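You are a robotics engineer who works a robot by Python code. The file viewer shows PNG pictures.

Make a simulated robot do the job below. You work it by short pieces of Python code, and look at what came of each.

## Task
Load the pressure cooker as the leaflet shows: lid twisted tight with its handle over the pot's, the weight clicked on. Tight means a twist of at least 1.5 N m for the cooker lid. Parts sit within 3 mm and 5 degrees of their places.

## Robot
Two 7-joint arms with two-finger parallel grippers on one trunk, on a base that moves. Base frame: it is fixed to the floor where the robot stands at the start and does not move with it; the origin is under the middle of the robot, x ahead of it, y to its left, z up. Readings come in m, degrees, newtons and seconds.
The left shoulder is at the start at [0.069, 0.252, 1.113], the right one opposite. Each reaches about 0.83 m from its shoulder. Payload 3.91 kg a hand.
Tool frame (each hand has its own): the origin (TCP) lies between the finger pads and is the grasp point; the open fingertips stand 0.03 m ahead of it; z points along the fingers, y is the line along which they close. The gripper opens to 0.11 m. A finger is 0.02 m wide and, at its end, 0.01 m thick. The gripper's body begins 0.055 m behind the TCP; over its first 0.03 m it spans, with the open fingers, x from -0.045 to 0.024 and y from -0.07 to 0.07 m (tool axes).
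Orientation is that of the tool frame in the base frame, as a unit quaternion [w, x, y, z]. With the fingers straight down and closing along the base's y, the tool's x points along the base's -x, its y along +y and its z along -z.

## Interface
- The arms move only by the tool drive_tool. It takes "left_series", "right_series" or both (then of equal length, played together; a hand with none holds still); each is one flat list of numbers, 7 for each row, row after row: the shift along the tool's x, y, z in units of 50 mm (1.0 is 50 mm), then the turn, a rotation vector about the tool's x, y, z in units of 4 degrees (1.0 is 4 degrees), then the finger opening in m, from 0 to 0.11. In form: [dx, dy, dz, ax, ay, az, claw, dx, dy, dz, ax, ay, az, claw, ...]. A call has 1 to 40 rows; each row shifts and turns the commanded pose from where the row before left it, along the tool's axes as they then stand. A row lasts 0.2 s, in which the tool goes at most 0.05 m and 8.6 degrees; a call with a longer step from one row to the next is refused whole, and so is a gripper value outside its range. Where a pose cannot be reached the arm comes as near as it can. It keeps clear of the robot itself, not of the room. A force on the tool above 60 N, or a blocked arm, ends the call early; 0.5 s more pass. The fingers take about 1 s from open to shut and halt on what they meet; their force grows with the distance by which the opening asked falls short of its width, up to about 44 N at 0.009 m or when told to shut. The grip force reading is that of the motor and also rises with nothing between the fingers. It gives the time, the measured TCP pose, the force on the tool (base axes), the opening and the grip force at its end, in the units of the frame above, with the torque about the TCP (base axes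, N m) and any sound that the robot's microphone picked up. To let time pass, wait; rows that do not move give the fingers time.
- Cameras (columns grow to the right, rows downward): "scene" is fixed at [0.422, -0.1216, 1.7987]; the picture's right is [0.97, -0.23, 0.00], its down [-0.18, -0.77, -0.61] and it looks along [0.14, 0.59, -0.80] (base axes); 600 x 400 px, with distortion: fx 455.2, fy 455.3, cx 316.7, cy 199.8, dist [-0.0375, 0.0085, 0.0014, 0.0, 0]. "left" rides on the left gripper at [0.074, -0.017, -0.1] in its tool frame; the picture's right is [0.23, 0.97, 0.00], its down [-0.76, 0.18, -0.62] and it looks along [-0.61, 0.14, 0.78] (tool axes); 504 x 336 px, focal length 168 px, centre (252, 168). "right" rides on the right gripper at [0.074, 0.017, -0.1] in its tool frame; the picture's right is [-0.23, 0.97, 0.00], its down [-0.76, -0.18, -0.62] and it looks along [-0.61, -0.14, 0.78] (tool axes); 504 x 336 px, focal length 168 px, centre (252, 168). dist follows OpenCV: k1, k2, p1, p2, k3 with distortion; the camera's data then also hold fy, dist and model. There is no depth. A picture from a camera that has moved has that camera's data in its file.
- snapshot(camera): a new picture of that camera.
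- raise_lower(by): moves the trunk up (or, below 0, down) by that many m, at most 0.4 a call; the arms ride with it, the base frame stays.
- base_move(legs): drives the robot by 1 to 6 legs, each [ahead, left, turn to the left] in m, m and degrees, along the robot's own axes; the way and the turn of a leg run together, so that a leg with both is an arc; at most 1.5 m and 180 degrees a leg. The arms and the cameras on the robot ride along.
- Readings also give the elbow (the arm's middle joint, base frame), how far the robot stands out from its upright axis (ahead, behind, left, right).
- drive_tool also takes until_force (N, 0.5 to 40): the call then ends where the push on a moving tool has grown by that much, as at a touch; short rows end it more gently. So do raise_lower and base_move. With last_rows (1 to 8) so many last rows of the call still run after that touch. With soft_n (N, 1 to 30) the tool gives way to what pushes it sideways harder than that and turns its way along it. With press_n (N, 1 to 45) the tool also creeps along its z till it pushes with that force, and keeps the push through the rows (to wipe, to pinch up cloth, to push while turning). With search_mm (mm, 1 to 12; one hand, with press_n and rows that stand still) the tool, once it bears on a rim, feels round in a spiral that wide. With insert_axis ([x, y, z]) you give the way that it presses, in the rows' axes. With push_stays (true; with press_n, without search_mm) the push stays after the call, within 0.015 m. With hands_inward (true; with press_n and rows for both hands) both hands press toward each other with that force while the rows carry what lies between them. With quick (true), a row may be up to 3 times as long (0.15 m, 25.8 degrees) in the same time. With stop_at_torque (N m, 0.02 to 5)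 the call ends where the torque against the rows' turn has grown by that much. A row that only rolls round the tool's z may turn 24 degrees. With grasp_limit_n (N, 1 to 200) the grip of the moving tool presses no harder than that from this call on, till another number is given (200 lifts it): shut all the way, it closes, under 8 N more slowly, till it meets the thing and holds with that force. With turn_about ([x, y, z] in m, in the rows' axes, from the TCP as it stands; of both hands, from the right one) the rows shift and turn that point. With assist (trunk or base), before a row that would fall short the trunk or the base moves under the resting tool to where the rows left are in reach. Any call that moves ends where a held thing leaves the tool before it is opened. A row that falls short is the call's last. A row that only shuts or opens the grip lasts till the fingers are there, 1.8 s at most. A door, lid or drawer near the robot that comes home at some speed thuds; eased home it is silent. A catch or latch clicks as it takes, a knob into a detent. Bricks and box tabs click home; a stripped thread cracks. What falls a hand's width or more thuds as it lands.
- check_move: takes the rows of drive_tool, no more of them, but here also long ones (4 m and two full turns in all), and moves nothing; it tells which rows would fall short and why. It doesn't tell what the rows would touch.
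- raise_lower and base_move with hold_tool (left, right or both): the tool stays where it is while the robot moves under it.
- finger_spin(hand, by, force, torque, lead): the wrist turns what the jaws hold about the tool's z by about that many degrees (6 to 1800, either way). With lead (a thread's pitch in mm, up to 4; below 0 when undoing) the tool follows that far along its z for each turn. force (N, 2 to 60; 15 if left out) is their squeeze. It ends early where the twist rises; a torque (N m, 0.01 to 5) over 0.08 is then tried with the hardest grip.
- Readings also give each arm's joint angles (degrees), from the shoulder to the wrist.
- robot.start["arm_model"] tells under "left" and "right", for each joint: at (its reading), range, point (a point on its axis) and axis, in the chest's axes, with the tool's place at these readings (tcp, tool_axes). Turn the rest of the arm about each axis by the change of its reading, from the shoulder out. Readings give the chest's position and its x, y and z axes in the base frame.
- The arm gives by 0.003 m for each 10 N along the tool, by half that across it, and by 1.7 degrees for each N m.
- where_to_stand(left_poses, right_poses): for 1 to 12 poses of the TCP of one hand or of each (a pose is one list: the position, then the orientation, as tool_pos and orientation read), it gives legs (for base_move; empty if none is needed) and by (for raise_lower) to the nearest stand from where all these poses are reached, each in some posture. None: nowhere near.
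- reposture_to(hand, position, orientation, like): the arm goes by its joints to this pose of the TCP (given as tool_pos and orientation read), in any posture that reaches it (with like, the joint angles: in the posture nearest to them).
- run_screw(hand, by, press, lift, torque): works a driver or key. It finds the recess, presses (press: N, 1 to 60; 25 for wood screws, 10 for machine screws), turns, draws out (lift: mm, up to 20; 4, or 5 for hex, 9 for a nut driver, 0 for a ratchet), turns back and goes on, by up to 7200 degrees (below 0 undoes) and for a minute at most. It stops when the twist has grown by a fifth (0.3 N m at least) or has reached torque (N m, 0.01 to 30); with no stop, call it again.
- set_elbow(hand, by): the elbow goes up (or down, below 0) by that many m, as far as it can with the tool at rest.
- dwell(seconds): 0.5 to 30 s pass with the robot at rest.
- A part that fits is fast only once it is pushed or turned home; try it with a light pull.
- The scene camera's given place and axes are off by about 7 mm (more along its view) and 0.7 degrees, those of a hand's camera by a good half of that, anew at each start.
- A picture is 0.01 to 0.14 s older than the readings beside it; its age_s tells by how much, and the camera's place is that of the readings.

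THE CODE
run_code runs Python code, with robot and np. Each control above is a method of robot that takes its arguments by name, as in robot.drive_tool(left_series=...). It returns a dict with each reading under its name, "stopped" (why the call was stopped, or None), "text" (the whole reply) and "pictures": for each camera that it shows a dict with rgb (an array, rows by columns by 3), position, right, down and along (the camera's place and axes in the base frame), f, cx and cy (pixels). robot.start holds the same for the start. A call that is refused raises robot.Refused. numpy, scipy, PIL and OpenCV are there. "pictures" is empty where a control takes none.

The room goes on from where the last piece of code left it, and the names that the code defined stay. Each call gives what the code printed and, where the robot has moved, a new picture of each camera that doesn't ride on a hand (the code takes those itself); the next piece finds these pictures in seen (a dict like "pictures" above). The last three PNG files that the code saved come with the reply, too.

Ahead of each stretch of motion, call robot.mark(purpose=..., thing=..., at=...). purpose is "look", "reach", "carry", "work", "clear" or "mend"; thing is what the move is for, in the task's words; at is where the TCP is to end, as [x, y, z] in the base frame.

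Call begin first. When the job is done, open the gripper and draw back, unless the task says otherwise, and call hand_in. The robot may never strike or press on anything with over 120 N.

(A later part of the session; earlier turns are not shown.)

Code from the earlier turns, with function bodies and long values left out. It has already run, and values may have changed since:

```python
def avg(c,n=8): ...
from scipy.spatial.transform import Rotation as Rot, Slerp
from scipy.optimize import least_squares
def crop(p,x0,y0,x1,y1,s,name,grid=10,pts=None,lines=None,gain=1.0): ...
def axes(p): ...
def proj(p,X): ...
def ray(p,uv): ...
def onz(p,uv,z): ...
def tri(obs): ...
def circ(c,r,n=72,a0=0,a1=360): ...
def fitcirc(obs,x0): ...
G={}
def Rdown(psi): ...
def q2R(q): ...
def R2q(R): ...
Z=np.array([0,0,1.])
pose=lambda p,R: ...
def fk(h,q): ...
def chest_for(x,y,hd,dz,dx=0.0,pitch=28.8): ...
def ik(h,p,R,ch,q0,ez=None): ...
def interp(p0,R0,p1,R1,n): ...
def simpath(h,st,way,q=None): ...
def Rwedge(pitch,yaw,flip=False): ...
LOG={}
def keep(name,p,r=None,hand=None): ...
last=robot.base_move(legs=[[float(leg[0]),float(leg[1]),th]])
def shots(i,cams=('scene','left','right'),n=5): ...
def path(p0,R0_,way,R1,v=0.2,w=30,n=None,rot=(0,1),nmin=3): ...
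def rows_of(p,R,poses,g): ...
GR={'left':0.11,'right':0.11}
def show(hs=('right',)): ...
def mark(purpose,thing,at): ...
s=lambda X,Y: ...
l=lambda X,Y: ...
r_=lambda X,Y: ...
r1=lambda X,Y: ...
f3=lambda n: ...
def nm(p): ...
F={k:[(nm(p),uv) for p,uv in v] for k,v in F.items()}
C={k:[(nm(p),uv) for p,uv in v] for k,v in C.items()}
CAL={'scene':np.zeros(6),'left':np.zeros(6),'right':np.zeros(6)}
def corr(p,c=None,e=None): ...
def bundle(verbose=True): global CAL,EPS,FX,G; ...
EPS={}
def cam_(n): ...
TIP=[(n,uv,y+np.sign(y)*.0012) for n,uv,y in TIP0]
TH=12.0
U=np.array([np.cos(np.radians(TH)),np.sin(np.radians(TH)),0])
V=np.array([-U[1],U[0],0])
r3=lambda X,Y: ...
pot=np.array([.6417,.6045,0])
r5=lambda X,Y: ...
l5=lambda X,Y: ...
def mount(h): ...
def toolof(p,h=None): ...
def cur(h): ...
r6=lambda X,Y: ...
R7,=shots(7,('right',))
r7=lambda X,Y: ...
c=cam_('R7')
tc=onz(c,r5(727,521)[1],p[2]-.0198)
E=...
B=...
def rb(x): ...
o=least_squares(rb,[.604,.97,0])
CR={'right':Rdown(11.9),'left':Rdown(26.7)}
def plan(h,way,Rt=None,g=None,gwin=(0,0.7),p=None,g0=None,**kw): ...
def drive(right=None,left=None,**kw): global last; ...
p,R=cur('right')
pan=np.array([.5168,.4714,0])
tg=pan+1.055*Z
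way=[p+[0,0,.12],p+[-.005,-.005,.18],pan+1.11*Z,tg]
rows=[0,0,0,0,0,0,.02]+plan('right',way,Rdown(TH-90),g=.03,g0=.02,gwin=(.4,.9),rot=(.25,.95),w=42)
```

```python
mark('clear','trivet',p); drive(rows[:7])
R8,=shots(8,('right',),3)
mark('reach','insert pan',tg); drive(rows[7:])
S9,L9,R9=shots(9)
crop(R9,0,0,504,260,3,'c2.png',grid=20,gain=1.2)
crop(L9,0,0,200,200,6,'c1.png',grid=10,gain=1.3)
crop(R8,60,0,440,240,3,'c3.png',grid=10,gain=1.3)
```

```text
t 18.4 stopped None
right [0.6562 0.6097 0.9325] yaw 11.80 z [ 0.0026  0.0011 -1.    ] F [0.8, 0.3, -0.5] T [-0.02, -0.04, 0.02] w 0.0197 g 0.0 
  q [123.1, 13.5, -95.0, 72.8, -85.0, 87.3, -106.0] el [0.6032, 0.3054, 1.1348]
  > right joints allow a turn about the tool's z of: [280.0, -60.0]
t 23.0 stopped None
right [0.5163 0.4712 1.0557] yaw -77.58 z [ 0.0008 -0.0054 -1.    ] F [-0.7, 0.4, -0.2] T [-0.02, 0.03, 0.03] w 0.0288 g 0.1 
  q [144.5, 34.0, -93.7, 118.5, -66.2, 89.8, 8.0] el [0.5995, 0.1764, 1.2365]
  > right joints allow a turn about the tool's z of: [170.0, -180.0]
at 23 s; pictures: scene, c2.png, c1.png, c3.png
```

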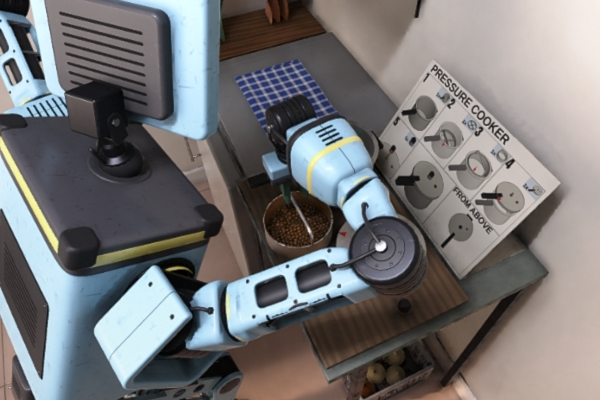

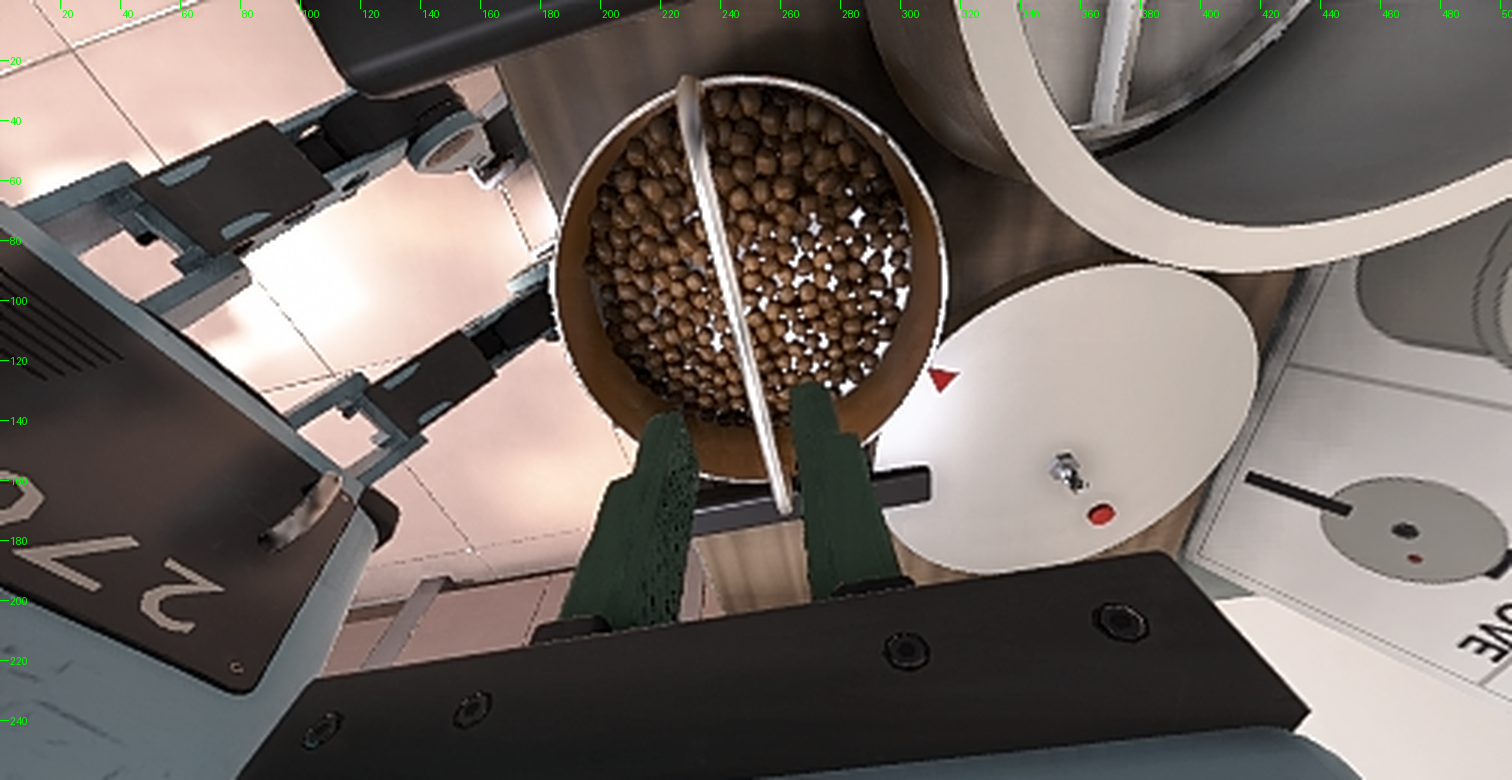

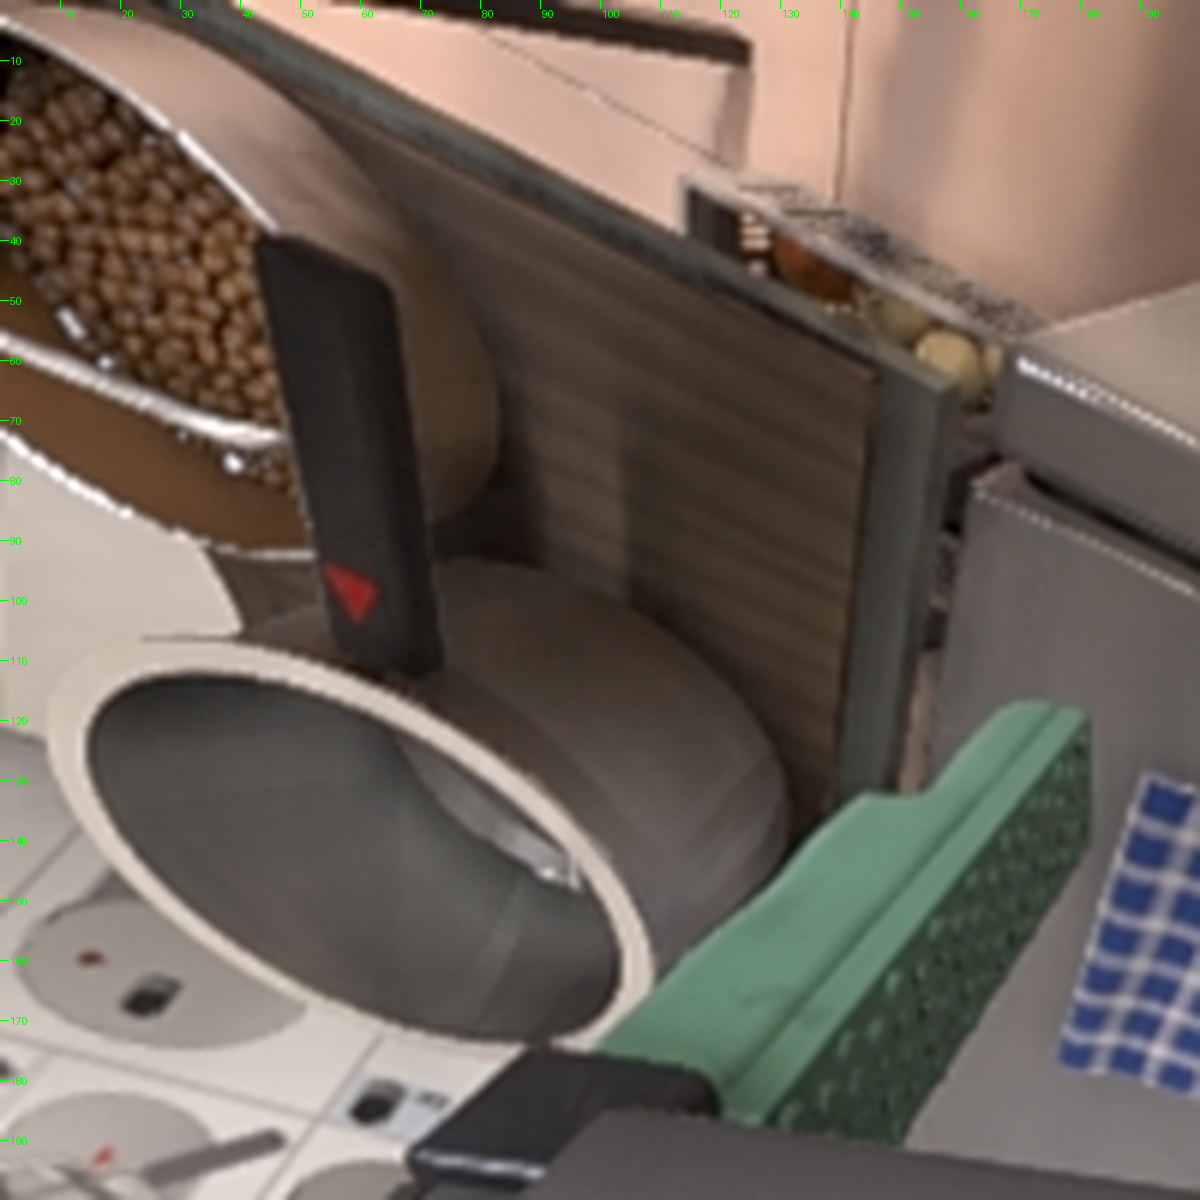

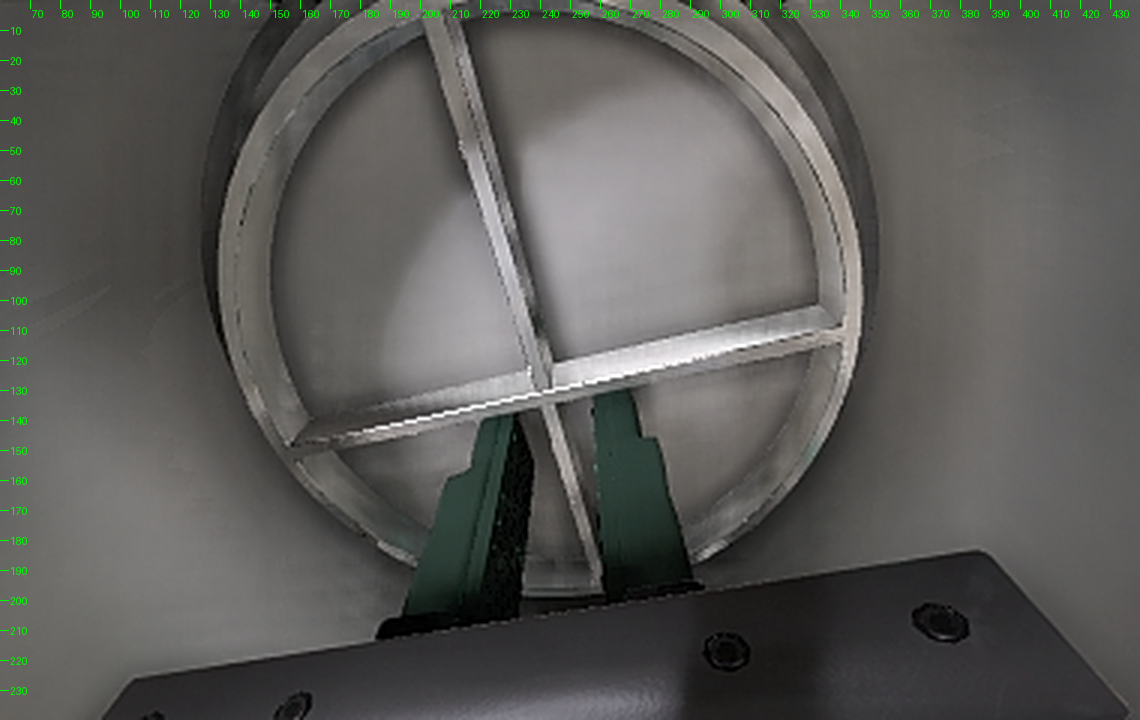

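```python
from scipy.ndimage import map_coordinates, gaussian_filter
def edges(n,g,a0,a1,mode,step=8,win=2.5,minc=8,cam=None):
    # mode +1: brighter outside, -1: darker outside, 0 either, 2: bright ridge
    c=cam or cam_(n); I=gaussian_filter(c['rgb'].astype(float).mean(2),0.6); out=[]
    for a in np.radians(np.arange(a0,a1,step)):
        d=np.array([np.cos(a),np.sin(a),0]); X=g[:3]+g[3]*d
        u0=proj(c,X)[0]; t=proj(c,X+1e-4*np.cross(Z,d))[0]-u0; nn=np.array([t[1],-t[0]]); nn/=np.linalg.norm(nn)
        if nn@(proj(c,X+1e-4*d)[0]-u0)<0: nn=-nn
        if not(4<u0[0]<I.shape[1]-4 and 4<u0[1]<I.shape[0]-4): continue
        ss=np.arange(-win,win+.01,.1); pr=map_coordinates(I,(u0+ss[:,None]*nn-.5)[:,::-1].T,order=3)
        gr=np.gradient(pr,.1); sc=pr-pr.min() if mode==2 else (np.abs(gr) if mode==0 else mode*gr); i=sc.argmax()
        if 1<i<len(ss)-2 and sc[i]>minc: out.append((n,u0+ss[i]*nn))
    return out
r9=f3('R9')
F['lidred']+=[r9(1101,515)]; F['venttop']+=[r9(1079,487)]; F['lidh_inR']+=[r9(930,498)]
e1=edges('R9',G['pan'],-40,235,2,15); e2=edges('R9',G['pot_in'],230,360,1,12); e3=edges('R9',G['pot_out'],230,310,-1,12); e4=edges('R9',G['lid'],-35,130,-1,15)+edges('R9',G['lid'],235,290,-1,15)
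C['pan']+=e1; C['pot_in']+=e2; C['pot_out']+=e3; C['lid']+=e4
import inspect
SIG=np.r_[[.0008]*3,[.0025]*3]
def bundle(verbose=True):
    global CAL,FX,G,EPS
    fk_=list(F); ck=list(C); ims=sorted({n for v in list(F.values())+list(C.values()) for n,_ in v}); hi=[n for n in ims if LOG[n]['hand']]
    x0=np.r_[CAL['scene'],CAL['left'],CAL['right'],np.zeros(6*len(hi)),np.concatenate([tri([(corr(LOG[n]),uv) for n,uv in F[k]])[0] for k in fk_]),np.concatenate([G[k] for k in ck]),[.009,.029]]
    def unpack(x):
        cal={'scene':x[0:6],'left':x[6:12],'right':x[12:18]}; o=18
        eps={n:x[o+6*i:o+6*i+6] for i,n in enumerate(hi)}; o+=6*len(hi)
        fx={k:x[o+3*i:o+3*i+3] for i,k in enumerate(fk_)}; o+=3*len(fk_)
        g={k:x[o+4*i:o+4*i+4] for i,k in enumerate(ck)}
        return cal,eps,fx,g
    FO={n:[(k,uv) for k in fk_ for m,uv in F[k] if m==n] for n in ims}; CO={n:[(k,uv) for k in ck for m,uv in C[k] if m==n] for n in ims}
    TP={n:toolof(LOG[n]) for n,_,_ in TIP}
    def res(x):
        cal,eps,fx,g=unpack(x); r=[]
        cam={n:corr(LOG[n],cal[LOG[n]['hand'] or 'scene'],eps.get(n)) for n in ims}
        for n in ims:
            if FO[n]: r.append(((proj(cam[n],np.array([fx[k] for k,_ in FO[n]]))-np.array([uv for _,uv in FO[n]]))/0.4).ravel())
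            if CO[n]:
                gg=np.array([g[k] for k,_ in CO[n]]); d=ray(cam[n],np.array([uv for _,uv in CO[n]])); o=cam[n]['position']
                t=(gg[:,2]-o[2])/d[:,2]; X=o+d*t[:,None]
                r.append((np.linalg.norm(X[:,:2]-gg[:,:2],axis=1)-gg[:,3])/(t/cam[n]['f'])/0.4)
        for n,uv,y in TIP:
            X=TP[n][0]+TP[n][1]@[x[-2],y,x[-1]]
            r.append((proj(corr(LOG[n],cal[LOG[n]['hand']]),X)[0]-uv)/0.8)
        r.append((x[-2:]-[.009,.029])/.001)
        r.append(cal['scene']/np.r_[.005,.005,.008,[.008]*3])
        for h in('left','right'): r.append(cal[h]/np.r_[.003,.003,.004,[.005]*3])
        for n in hi: r.append(eps[n]/SIG)
        return np.concatenate(r)
    o=least_squares(res,x0,loss='soft_l1',f_scale=1.5,x_scale=0.001,max_nfev=20)
    CAL,EPS,FX,g=unpack(o.x); G.update(g)
    print('rms',np.sqrt(np.mean(o.fun**2)),'tip',o.x[-2:])
    if verbose:
        for k,v in CAL.items(): print(k,v[:3]*1000,np.degrees(v[3:]))
        for k,v in EPS.items(): print(k,np.round(v[:3]*1000,2),np.round(np.degrees(v[3:]),2))
        for k,v in FX.items(): print(k,v,max(np.abs(proj(cam_(n),v)[0]-uv).max() for n,uv in F[k]).round(1))
        for k in ck: print(k,G[k])
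bundle()
B+=[r9(708,200),r9(745,355),r9(775,480)]
o=least_squares(rb,[.604,.97,0]); print('bail u,z,slope',o.x,o.fun, 'pan u,v',G['pan'][:3]@U,G['pan'][:3]@V)
crop(R9,160,0,504,210,4,'c2.png',grid=20,pts=[uv for _,uv in e1+e2+e3+e4])
```

```text
rms 0.9073982321610033 tip [0.0098 0.0286]
scene [ 0.6816  1.0068 10.0943] [ 0.2369 -0.0935 -0.2106]
left [ 2.1958 -0.0657  2.377 ] [-0.4158  0.121   0.0677]
right [ 2.8924 -0.1919  4.3914] [-0.1489  0.2363  0.2168]
L0 [-0.11  0.25 -0.04] [-0.07  0.    0.27]
L1 [ 0.07  0.54 -0.3 ] [-0.19 -0.01 -0.17]
L5 [-0.11 -0.38  0.16] [0.13 0.   0.02]
R0 [-0.07 -0.19 -0.01] [-0.01 -0.05  0.02]
R1 [-0.51  0.16 -0.49] [ 0.04 -0.01 -0.06]
R2 [-0.36 -0.16  0.04] [ 0.1  -0.05 -0.01]
R3 [ 0.73  0.19 -0.11] [-0.05 -0.01 -0.03]
R5 [-0.06  0.07  0.42] [-0.06  0.09  0.04]
R9 [-0.34 -0.64  0.1 ] [-0.02  0.02  0.03]
trivc [0.5722 0.2473 0.9089] 0.2
triv_near [0.4999 0.232  0.9081] 0.6
triv_left [0.5572 0.3196 0.9086] 0.2
triv_far [0.6457 0.2624 0.9076] 0.2
triv_right [0.5878 0.175  0.9082] 0.4
lidtri [0.6143 0.4308 0.9119] 0.1
lidred [0.7284 0.3448 0.9196] 0.2
lidh_inL [0.6183 0.3788 0.9189] 0.4
lidh_inR [0.6227 0.3574 0.9183] 0.6
boardNR [0.5076 0.1509 0.8913] 0.9
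boardNL [0.3966 0.6549 0.8931] 0.7
venttop [0.6888 0.3837 0.9409] 0.5
bailR [0.5341 0.3963 0.9486] 1.0
bailL [0.5023 0.5512 0.9458] 0.6
pottri [0.5241 0.5791 1.0055] 1.3
wtop [0.6876 0.2293 0.9252] 0.7
boardFR [0.8352 0.2198 0.8906] 0.3
cloth1 [0.5048 0.8166 0.8561] 0.9
cloth2 [0.4375 1.1412 0.851 ] 0.4
tr5c [0.6419 0.6032 1.0492] 0.7
tr5l [0.6271 0.6755 1.0497] 0.1
tr5r [0.6559 0.533  1.0524] 0.3
cloth3 [0.7306 0.8698 0.8565] 1.2
pot_in [0.6414 0.6046 1.0189 0.0848]
pot_out [0.6417 0.6048 1.0182 0.0953]
pan [0.5171 0.4717 0.9497 0.0777]
lid [0.6902 0.3822 0.9083 0.1022]
triv [0.5728 0.2472 0.9081 0.074 ]
pot_floor [0.6423 0.6057 0.9009 0.0825]
bail u,z,slope [ 0.6039  0.9875 -0.0109] [-0.0025 -0.0006  0.0008 -0.0009  0.0006  0.0005  0.0013  0.0006  0.0013 -0.0007 -0.0013  0.0013  0.0003 -0.0007] pan u,v 0.6038350702972012 0.3538422965516893
at 23 s; pictures: c2.png
```

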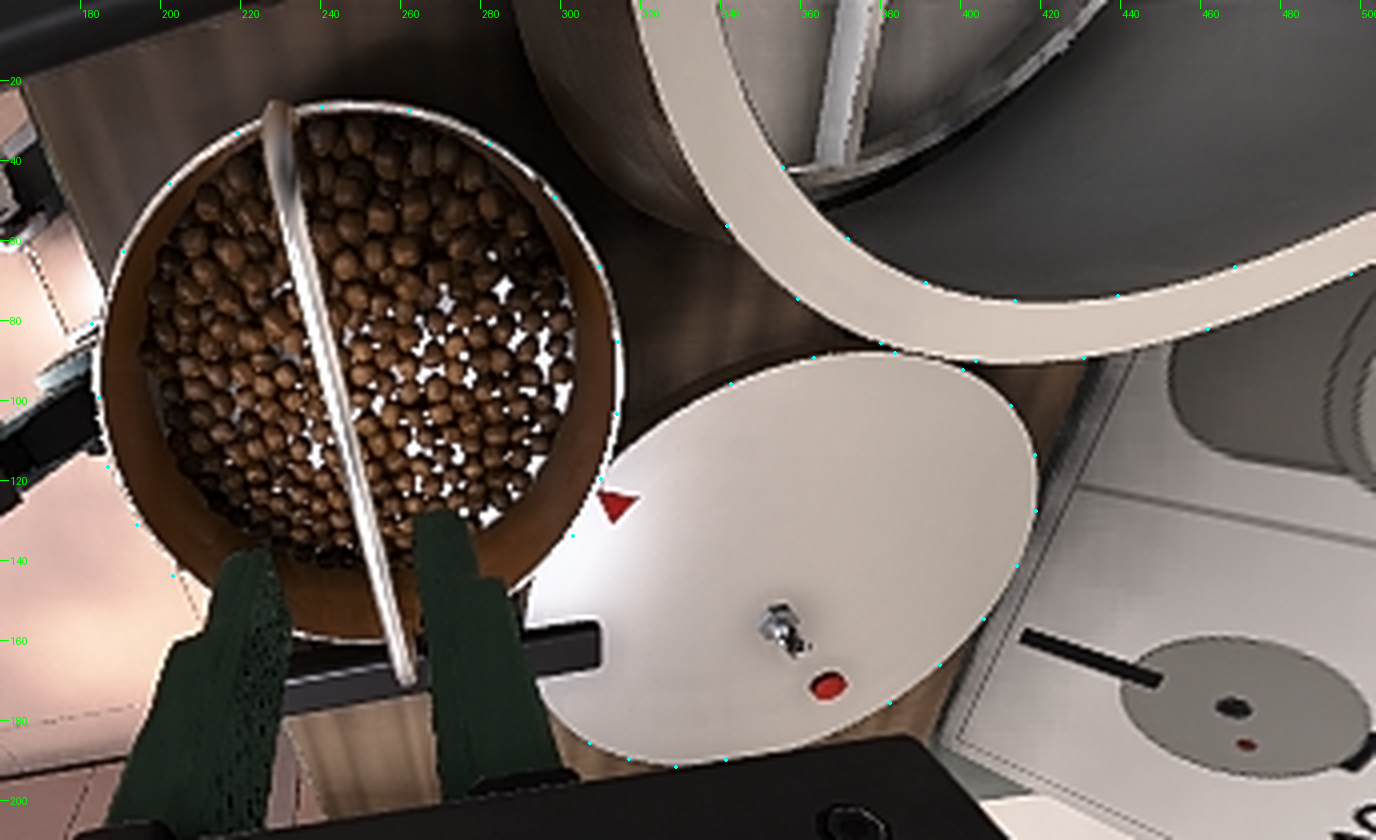

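```python
def etool(n): # tool pose with this picture's fitted pose error, without the mount error
    return toolof(corr(LOG[n],np.zeros(6),EPS.get(n)))
p=etool('R9')[0]; print(p)
tg=np.array([.5171,.4717,1.002]); mark('reach','insert pan',tg)
drive(plan('right',[tg],p=p,g=.024,v=.07)+[0,0,0,0,0,0,.024]+[0,0,0,0,0,0,0.])
R10,=shots(10,('right',))
crop(R10,100,0,420,240,4,'c2.png',grid=10,gain=1.2)
```

```text
[0.516  0.4716 1.0553]
t 25.0 stopped None
right [0.5146 0.471  1.0024] yaw -77.60 z [ 0.0012 -0.0053 -1.    ] F [-0.4, 0.7, 1.2] T [-0.01, -0.02, -0.01] w 0.0048 g 43.4 
  q [140.3, 34.2, -98.3, 121.9, -72.8, 84.5, 9.8] el [0.6062, 0.179, 1.2131]
  > right joints allow a turn about the tool's z of: [170.0, -180.0]
at 25 s; pictures: scene, c2.png
```

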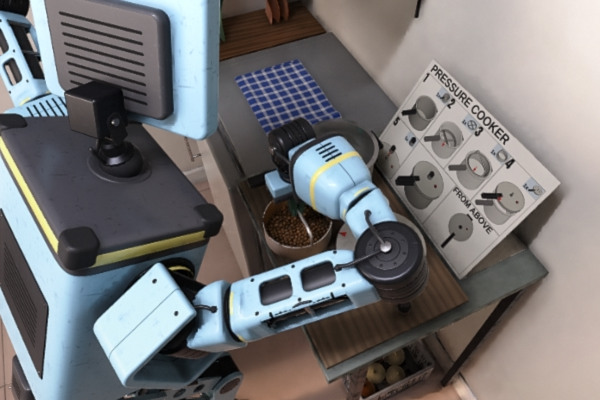

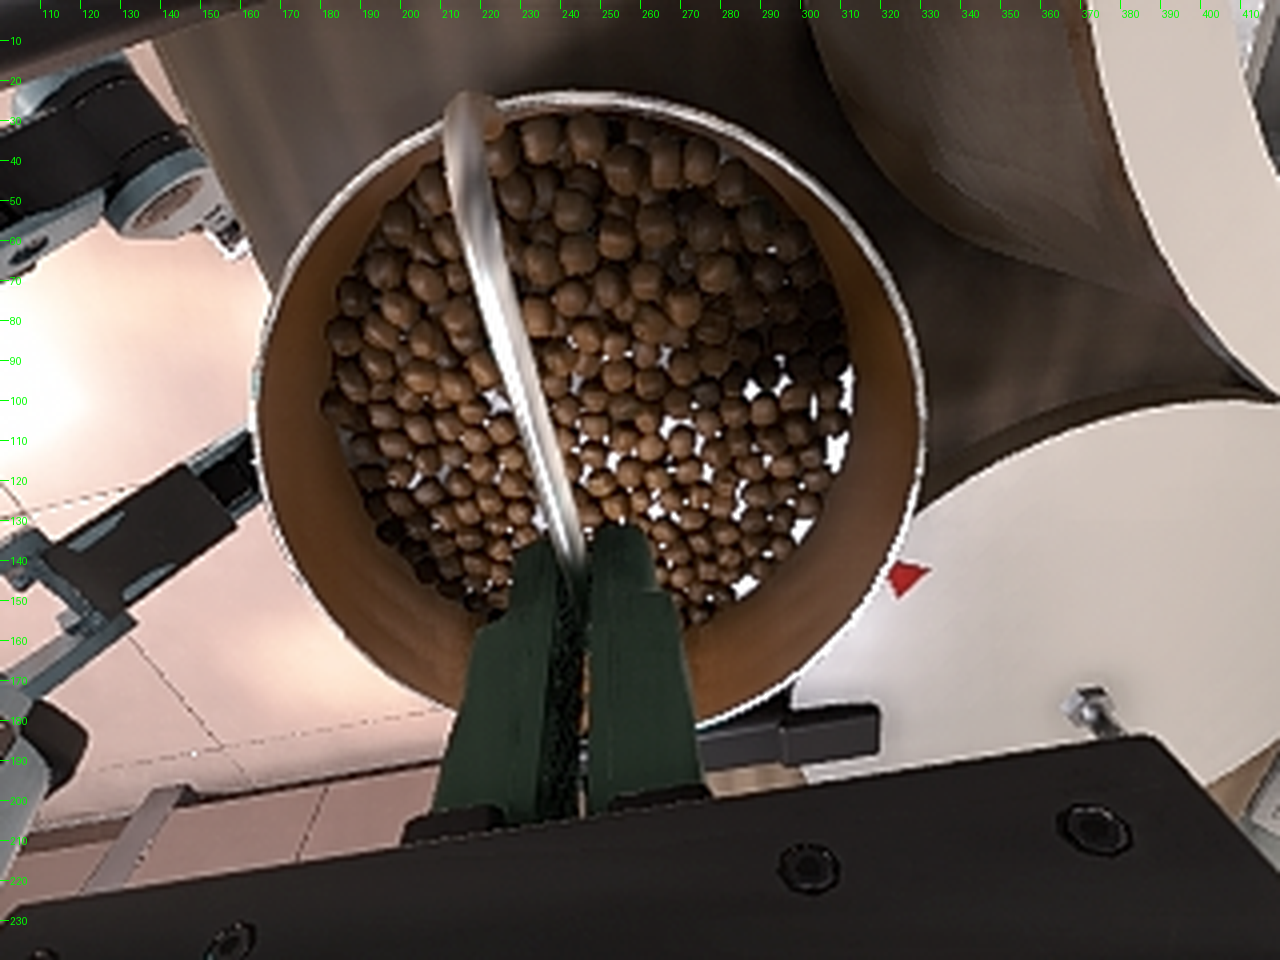

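```python
pot=np.array([.6416,.6047,0]); p=np.array([.5165,.4715,1.002])
tg=pot+1.142*Z; aw=-.012*U-.012*V
way=[p+[0,0,.03],p+aw+[0,0,.08],p+aw+[0,0,.125],p+aw*.8+[0,0,.16],tg+[-.02,-.02,.018],tg]
PP=path(p,CR['right'],way,Rdown(TH-90),v=.11); ok=True
for a,b,f in PP:
    d=np.linalg.norm((a-pot)[:2])-.0955-.079; h=a[2]-.110-1.019; print(a,round(d,3),round(h,3)); ok&=(d>.012 or h>.011 or a[2]<1.04)
rows=plan('right',way,Rdown(TH-90),p=p,v=.11)
ck=robot.check_move(right_series=rows+[0,0,2.4,0,0,0,0]); print(ok,ck['text'])
if ok and ck['text'].startswith('every'):
    mark('carry','insert pan',tg); drive(rows)
    S11,L11,R11=shots(11)
    crop(R11,100,0,420,240,4,'c2.png',grid=10,gain=1.2)
    crop(L11,0,60,200,240,6,'c1.png',grid=10,gain=1.3)
```

```text
[0.5165 0.4715 1.0039] 0.008 -0.125
[0.5164 0.4714 1.0097] 0.008 -0.119
[0.5161 0.4709 1.0193] 0.009 -0.11
[0.5152 0.4695 1.0326] 0.011 -0.096
[0.5131 0.4663 1.0495] 0.014 -0.079
[0.5098 0.4612 1.0698] 0.02 -0.059
[0.5077 0.4579 1.0906] 0.024 -0.038
[0.5073 0.4573 1.1117] 0.025 -0.017
[0.5077 0.4579 1.1329] 0.024 0.004
[0.5118 0.4628 1.1518] 0.018 0.023
[0.5252 0.4778 1.158 ] -0.002 0.029
[0.5393 0.4935 1.1602] -0.023 0.031
[0.5534 0.5092 1.161 ] -0.044 0.032
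[0.5676 0.5249 1.161 ] -0.066 0.032
[0.5818 0.5406 1.1603] -0.087 0.031
[0.596  0.5562 1.1588] -0.108 0.03
[0.6102 0.5716 1.1563] -0.129 0.027
[0.6218 0.5841 1.153 ] -0.146 0.024
[0.6307 0.5935 1.1493] -0.159 0.02
[0.6369 0.5999 1.1457] -0.168 0.017
[0.6404 0.6035 1.143 ] -0.173 0.014
[0.6416 0.6047 1.142 ] -0.174 0.013
True every row is in reach
t 29.8 stopped None
right [0.6413 0.6062 1.1419] yaw -77.59 z [-0.0004  0.0011 -1.    ] F [-0.1, -0.1, -2.5] T [-0.02, 0.03, -0.02] w 0.0049 g 44.0 
  q [144.3, 8.8, -93.1, 61.1, -68.1, 102.7, -21.6] el [0.5652, 0.3152, 1.2533]
  > right joints allow a turn about the tool's z of: [210.0, -150.0]
at 30 s; pictures: scene, c2.png, c1.png
```

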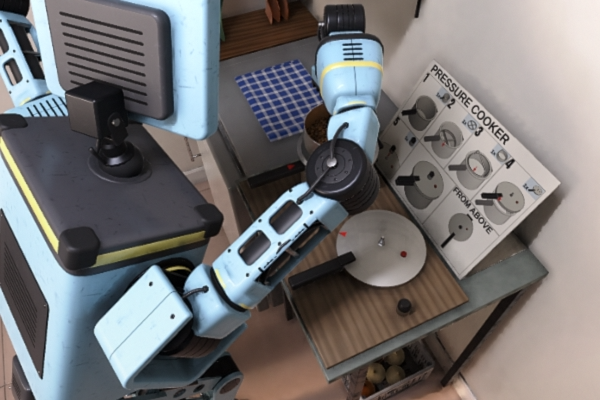

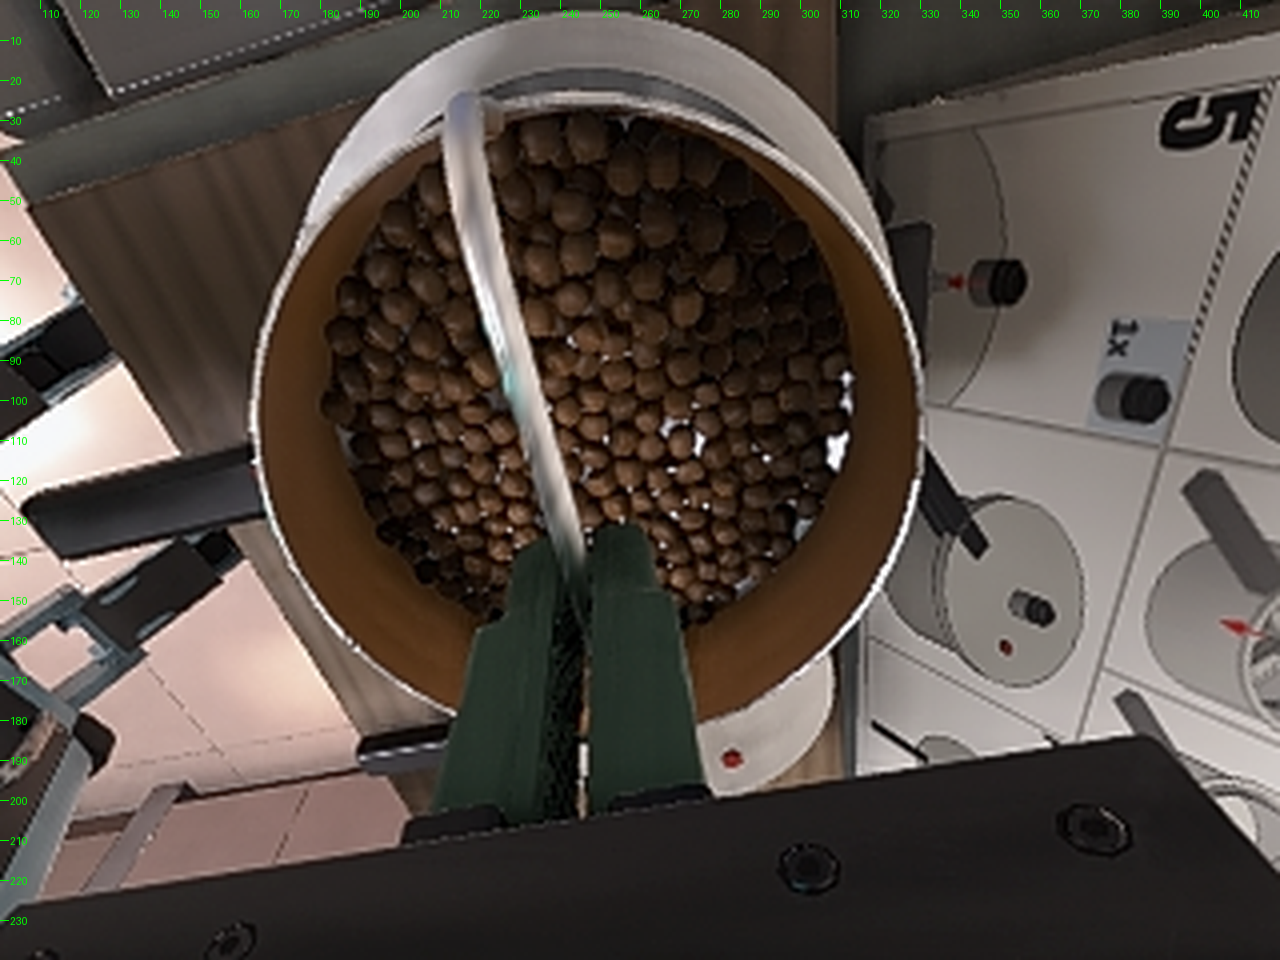

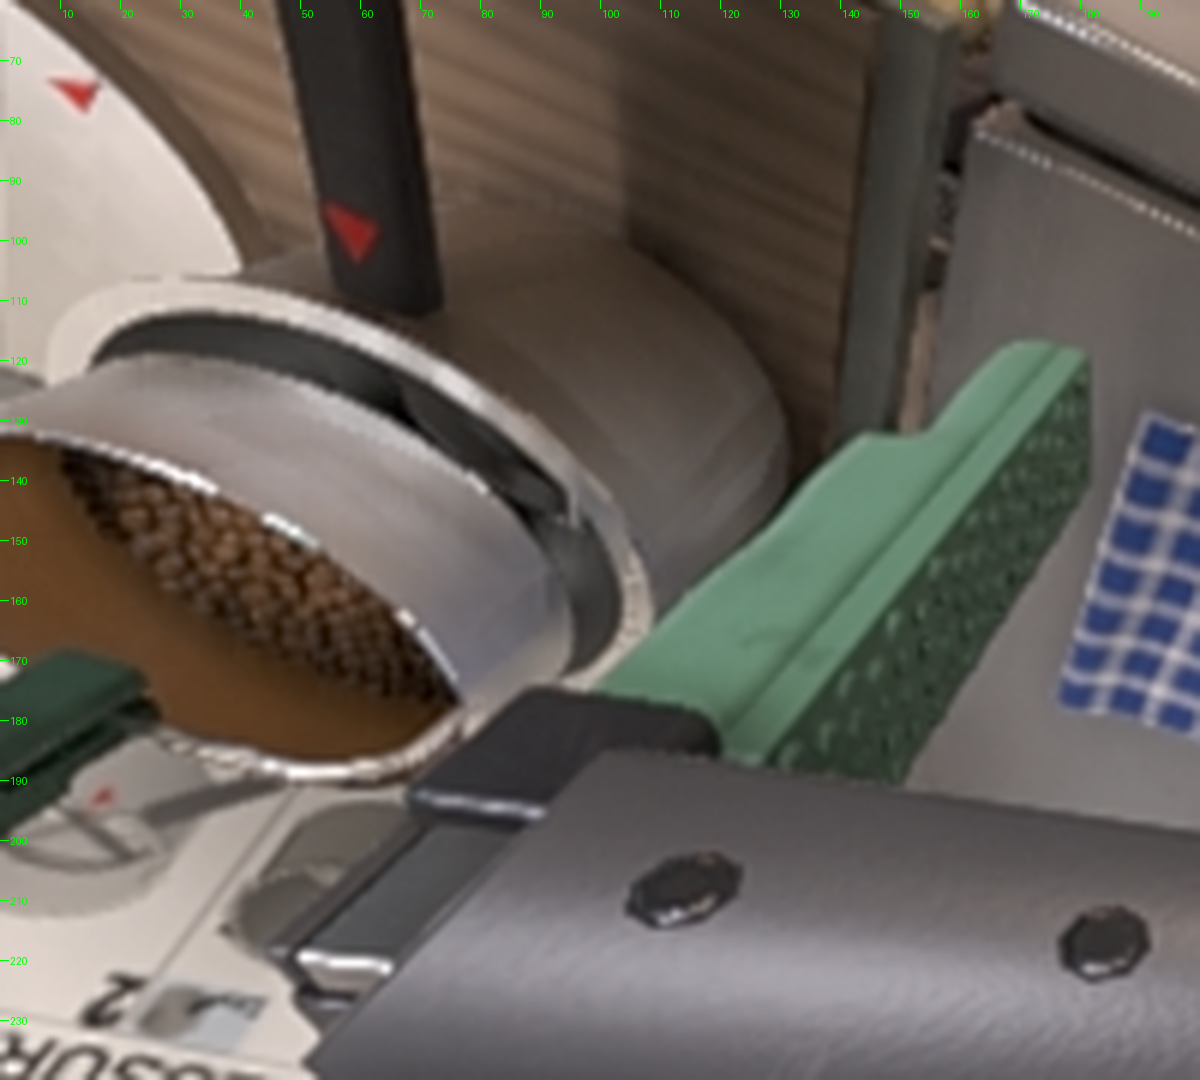

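```python
def cfit(c,uvs,g,freez=True):
    uvs=np.array([uv for _,uv in uvs])
    def res(x):
        z=x[2] if freez else g[2]
        return np.linalg.norm(np.atleast_2d(onz(c,uvs,z))[:,:2]-x[:2],axis=1)-g[3]
    o=least_squares(res,g[:3] if freez else g[:2],loss='soft_l1',f_scale=.0005,x_scale=.001); return o.x,round(np.std(o.fun)*1000,2),len(uvs)
c=cam_('R11'); p=cur('right')[0]
gp=np.array([p[0],p[1],p[2]-.0525,.0777])
e1=edges('R11',gp,-45,95,2,8,win=4)+edges('R11',gp,115,240,2,8,win=4); e2=edges('R11',G['pot_out'],40,140,-1,6,win=3.5)
print('pan',cfit(c,e1,gp),cfit(c,e1,gp,False)); print('pot',cfit(c,e2,G['pot_out'],False))
crop(R11,140,0,350,200,5,'c2.png',grid=20,pts=[uv for _,uv in e1+e2])
```

```text
pan (array([0.6409, 0.6072, 1.0876]), np.float64(0.88), 34) (array([0.6412, 0.6077]), np.float64(0.91), 34)
pot (array([0.6409, 0.607 ]), np.float64(0.1), 16)
at 30 s; pictures: c2.png
```

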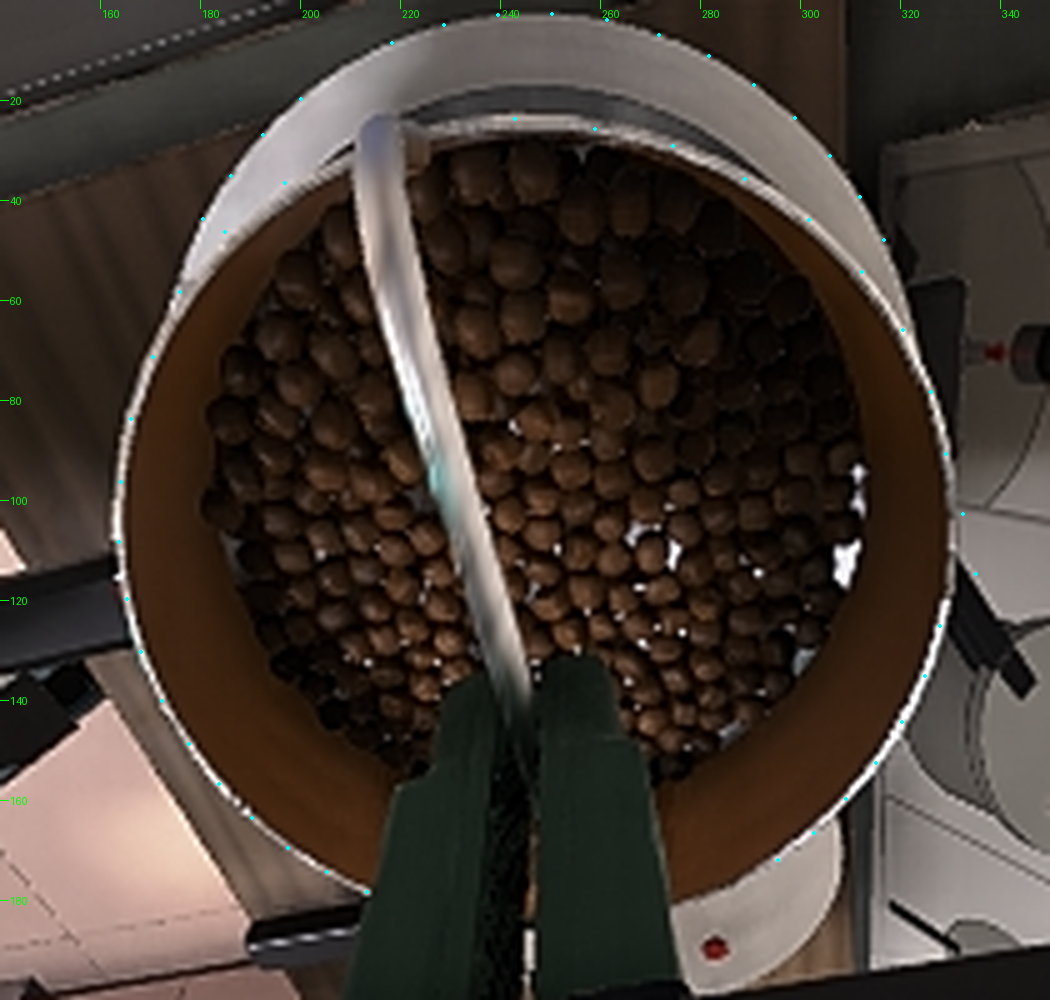

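```python
p=np.array([.6416,.6050,1.142]); tg=np.array([.6416,.6047,1.035]); mark('carry','insert pan',tg)
drive(plan('right',[tg],p=p,v=.07))
R12,=shots(12,('right',))
c=cam_('R12'); p=cur('right')[0]
gp=np.array([p[0],p[1],p[2]-.0535,.0777])
e1b=[('R12',uv) for _,uv in e1]; e2=edges('R12',G['pot_in'],-45,60,1,8,win=4)+edges('R12',G['pot_in'],130,240,1,8,win=4); e3=edges('R12',G['pot_out'],-25,50,-1,8,win=4)+edges('R12',G['pot_out'],130,220,-1,8,win=4)
print('pan',cfit(c,e1b,gp),cfit(c,e1b,gp,False)); print('pot',cfit(c,e2,G['pot_in']),cfit(c,e2,G['pot_in'],False),cfit(c,e3,G['pot_out']))
crop(R12,80,0,420,230,4,'c2.png',grid=20,pts=[uv for _,uv in e1b+e2+e3])
```

```text
t 32.4 stopped None
right [0.641  0.6051 1.0351] yaw -77.55 z [-0.001   0.0002 -1.    ] F [0.0, 0.2, -2.4] T [0.0, -0.01, -0.01] w 0.0049 g 43.4 
  q [136.3, 13.0, -97.8, 73.2, -72.5, 91.4, -16.4] el [0.5916, 0.2987, 1.2077]
  > right joints allow a turn about the tool's z of: [210.0, -150.0]
pan (array([0.6405, 0.6061, 0.9808]), np.float64(0.88), 34) (array([0.6406, 0.6063]), np.float64(0.87), 34)
pot (array([0.6413, 0.606 , 1.0198]), np.float64(0.13), 25) (array([0.6412, 0.606 ]), np.float64(0.29), 25) (array([0.6413, 0.6056, 1.0193]), np.float64(0.11), 22)
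at 32 s; pictures: scene, c2.png
```

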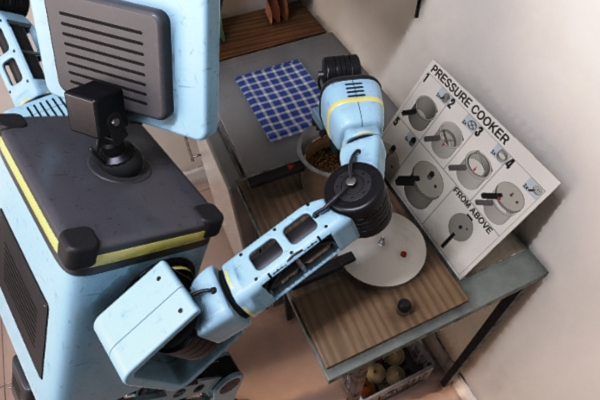

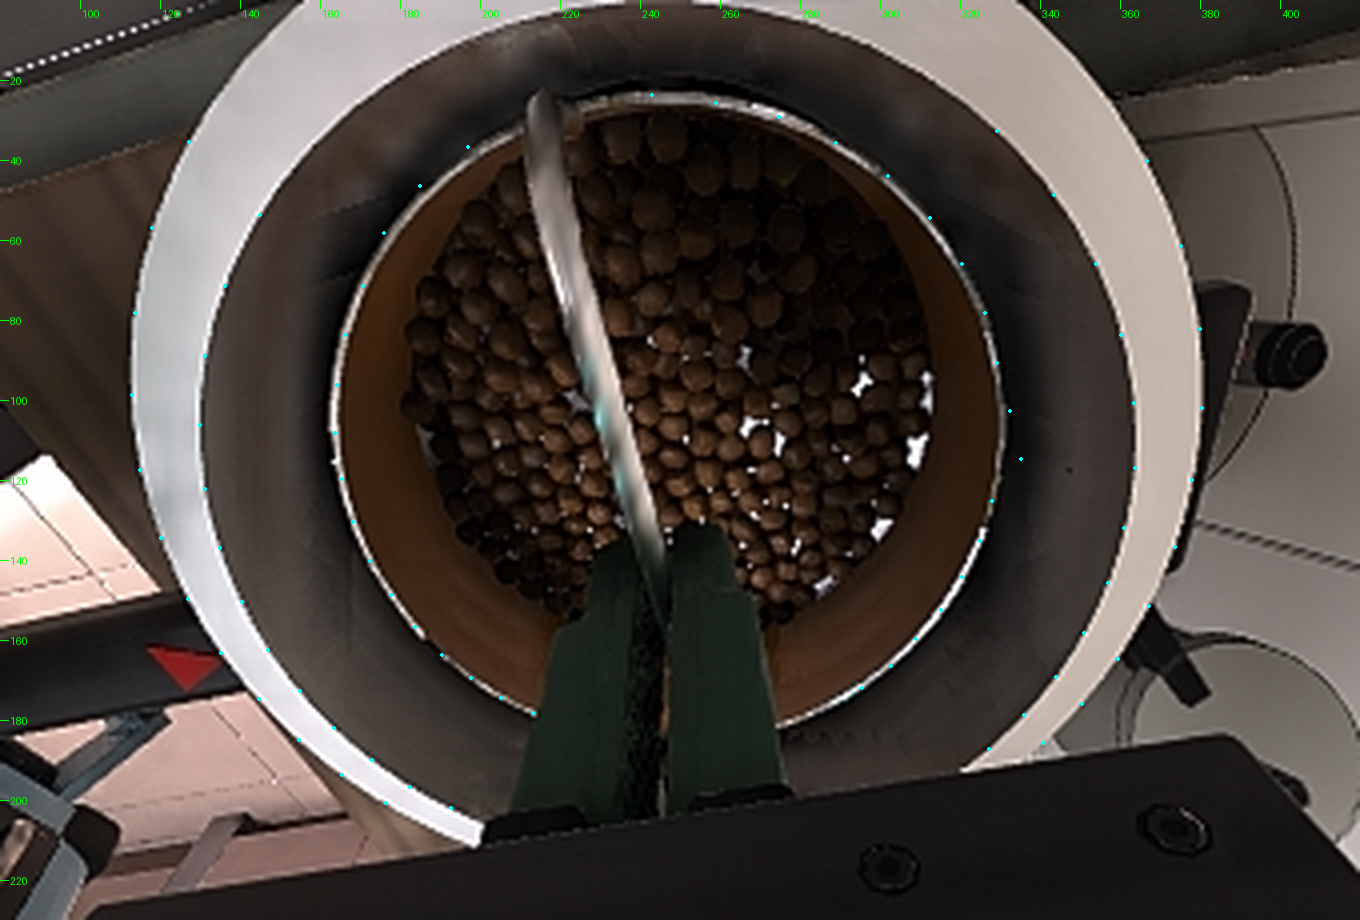

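```python
p=np.array([.6410,.6050,1.035]); tg=np.array([.6418,.6050,1.017]); mark('carry','insert pan',[.6418,.605,1.022])
drive(plan('right',[tg],p=p,n=8),until_force=4)
R13,=shots(13,('right',))
def pancheck(n,z):
    c=cam_(n); gp=np.array([.6415,.6057,z,.0777])
    e1=edges(n,gp,-45,85,2,8,win=4)+edges(n,gp,115,240,2,8,win=4); e2=edges(n,G['pot_in'],-45,60,1,8,win=4)+edges(n,G['pot_in'],130,240,1,8,win=4)
    print('pan',cfit(c,e1,gp)); print('pot',cfit(c,e2,G['pot_in']))
    crop(LOG[n],80,0,420,230,4,'c2.png',grid=20,pts=[uv for _,uv in e1+e2])
pancheck('R13',.968)
```

```text
t 34.4 stopped stopped in row 7 (right hand): the force on the tool changed by as much as was asked; the commanded pose now lies on the row's line, as far along as the tool got
right [0.6423 0.6052 1.0232] yaw -77.45 z [-0.0002  0.     -1.    ] F [-1.3, -0.2, -2.4] T [-0.05, -0.04, 0.01] w 0.0049 g 44.1 
  q [135.4, 13.1, -98.2, 73.7, -73.3, 90.5, -16.2] el [0.5942, 0.3018, 1.202]
  > right joints allow a turn about the tool's z of: [210.0, -150.0]
  > stopped in row 7 (right hand): the force on the tool changed by as much as was asked; the commanded pose now lies on the row's line, as far along as the tool got
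pan (array([0.6417, 0.6056, 0.9681]), np.float64(0.37), 33)
pot (array([0.6418, 0.606 , 1.0185]), np.float64(0.09), 24)
at 34 s; pictures: scene, c2.png
```

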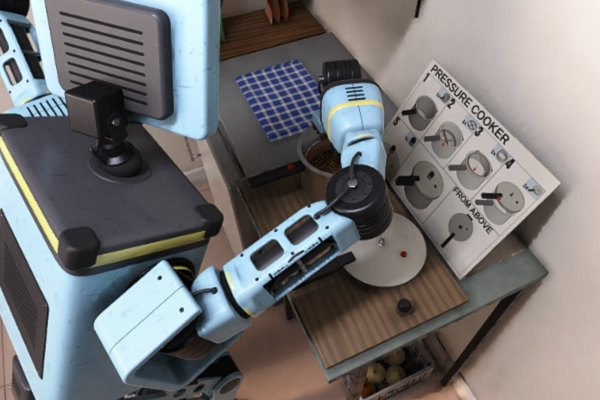

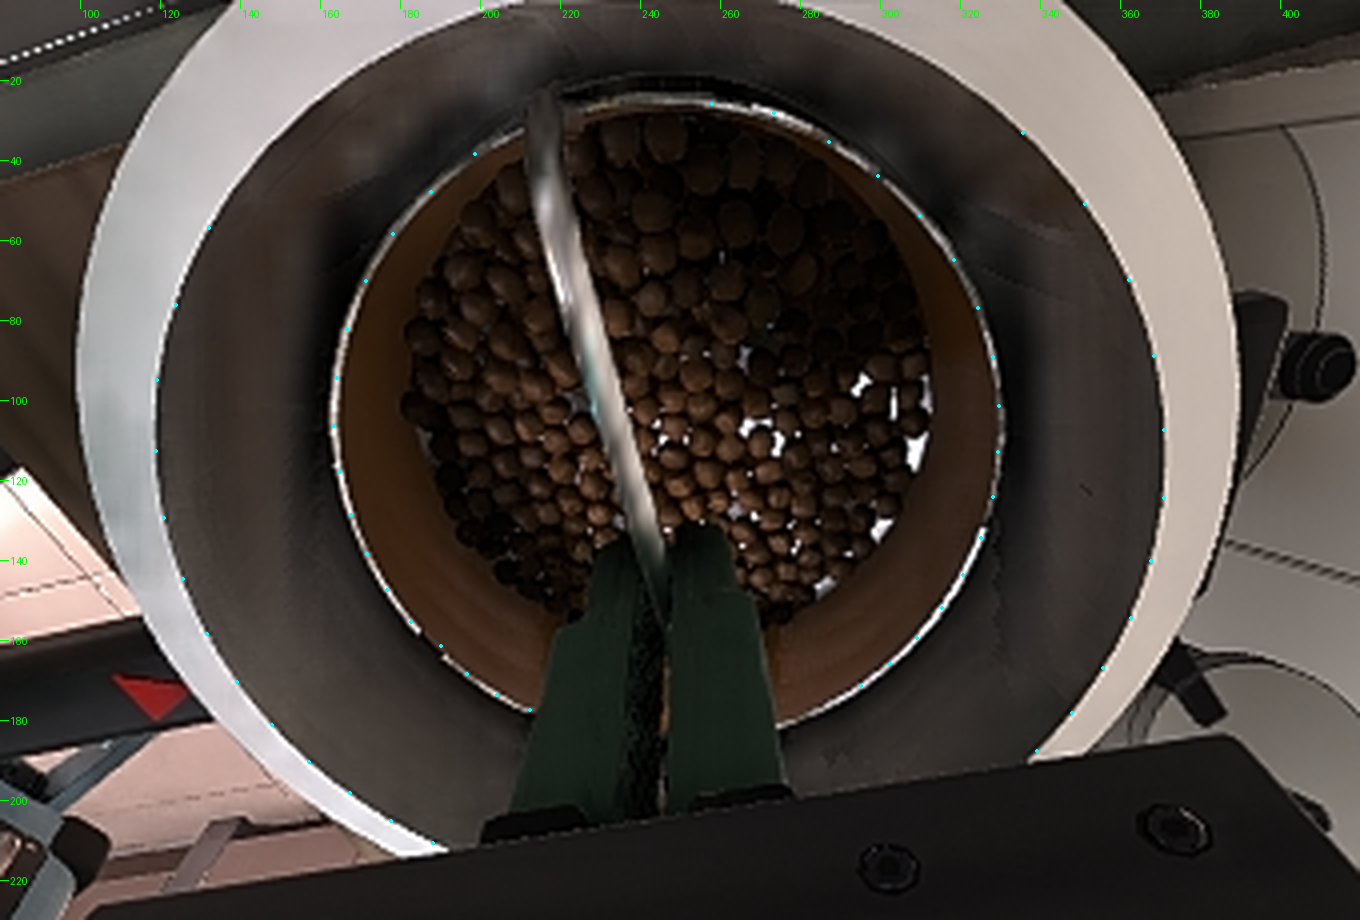

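```python
mark('clear','insert pan',[.6418,.605,1.022])
drive([0,0,.016,0,0,0,0, 0,0,0,0,0,0,0, 0,0,0,0,0,0,.025])
R14,=shots(14,('right',))
pancheck('R14',.968)
p=np.array([.6418,.605,1.0222]); lid=np.array([.6902,.3822,0])
tg=lid-.117*U+.985*Z
way=[p+[0,0,.085],tg+[0,0.0,.12],tg]
kw=dict(rot=(.1,.92),w=42)
for a,b,f in path(p,CR['right'],way,Rdown(TH),**kw): print(a,round(np.linalg.norm((a-pot)[:2]),3),round(np.degrees(np.arctan2(-b[0,1],b[1,1]))))
rows=plan('right',way,Rdown(TH),p=p,g=.05,**kw)
print(len(rows)//7,robot.check_move(right_series=rows+[0,0,1.2,0,0,0,.05])['text'])
```

```text
t 35.2 stopped None
right [0.641  0.6037 1.0215] yaw -77.58 z [ 0.0017 -0.0027 -1.    ] F [-0.4, 0.6, -0.3] T [-0.01, -0.03, -0.02] w 0.0253 g 0.1 
  q [135.3, 13.2, -98.3, 74.1, -73.4, 90.5, -16.0] el [0.5942, 0.3018, 1.202]
  > right joints allow a turn about the tool's z of: [210.0, -150.0]
pan (array([0.6406, 0.6039, 0.9674]), np.float64(0.15), 29)
pot (array([0.6417, 0.6049, 1.018 ]), np.float64(0.52), 24)
[0.6418 0.605  1.0253] 0.0 -78
[0.6416 0.6043 1.0345] 0.0 -78
[0.6408 0.6012 1.0495] 0.004 -78
[0.6383 0.5918 1.0686] 0.013 -75
[0.633  0.572  1.0871] 0.034 -66
[0.6264 0.5475 1.0981] 0.059 -58
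[0.6195 0.5214 1.1038] 0.086 -50
[0.6123 0.4947 1.106 ] 0.114 -42
[0.6052 0.468  1.1056] 0.142 -34
[0.5981 0.4415 1.102 ] 0.169 -26
[0.5913 0.416  1.0937] 0.195 -18
[0.5852 0.3932 1.0793] 0.219 -10
[0.5805 0.3755 1.0587] 0.237 -2
[0.5775 0.3643 1.0336] 0.249 6
[0.5763 0.3597 1.0126] 0.254 12
[0.5758 0.3582 0.9973] 0.255 12
[0.5758 0.3579 0.9881] 0.255 12
[0.5758 0.3579 0.985 ] 0.255 12
18 every row is in reach
at 35 s; pictures: scene, c2.png
```

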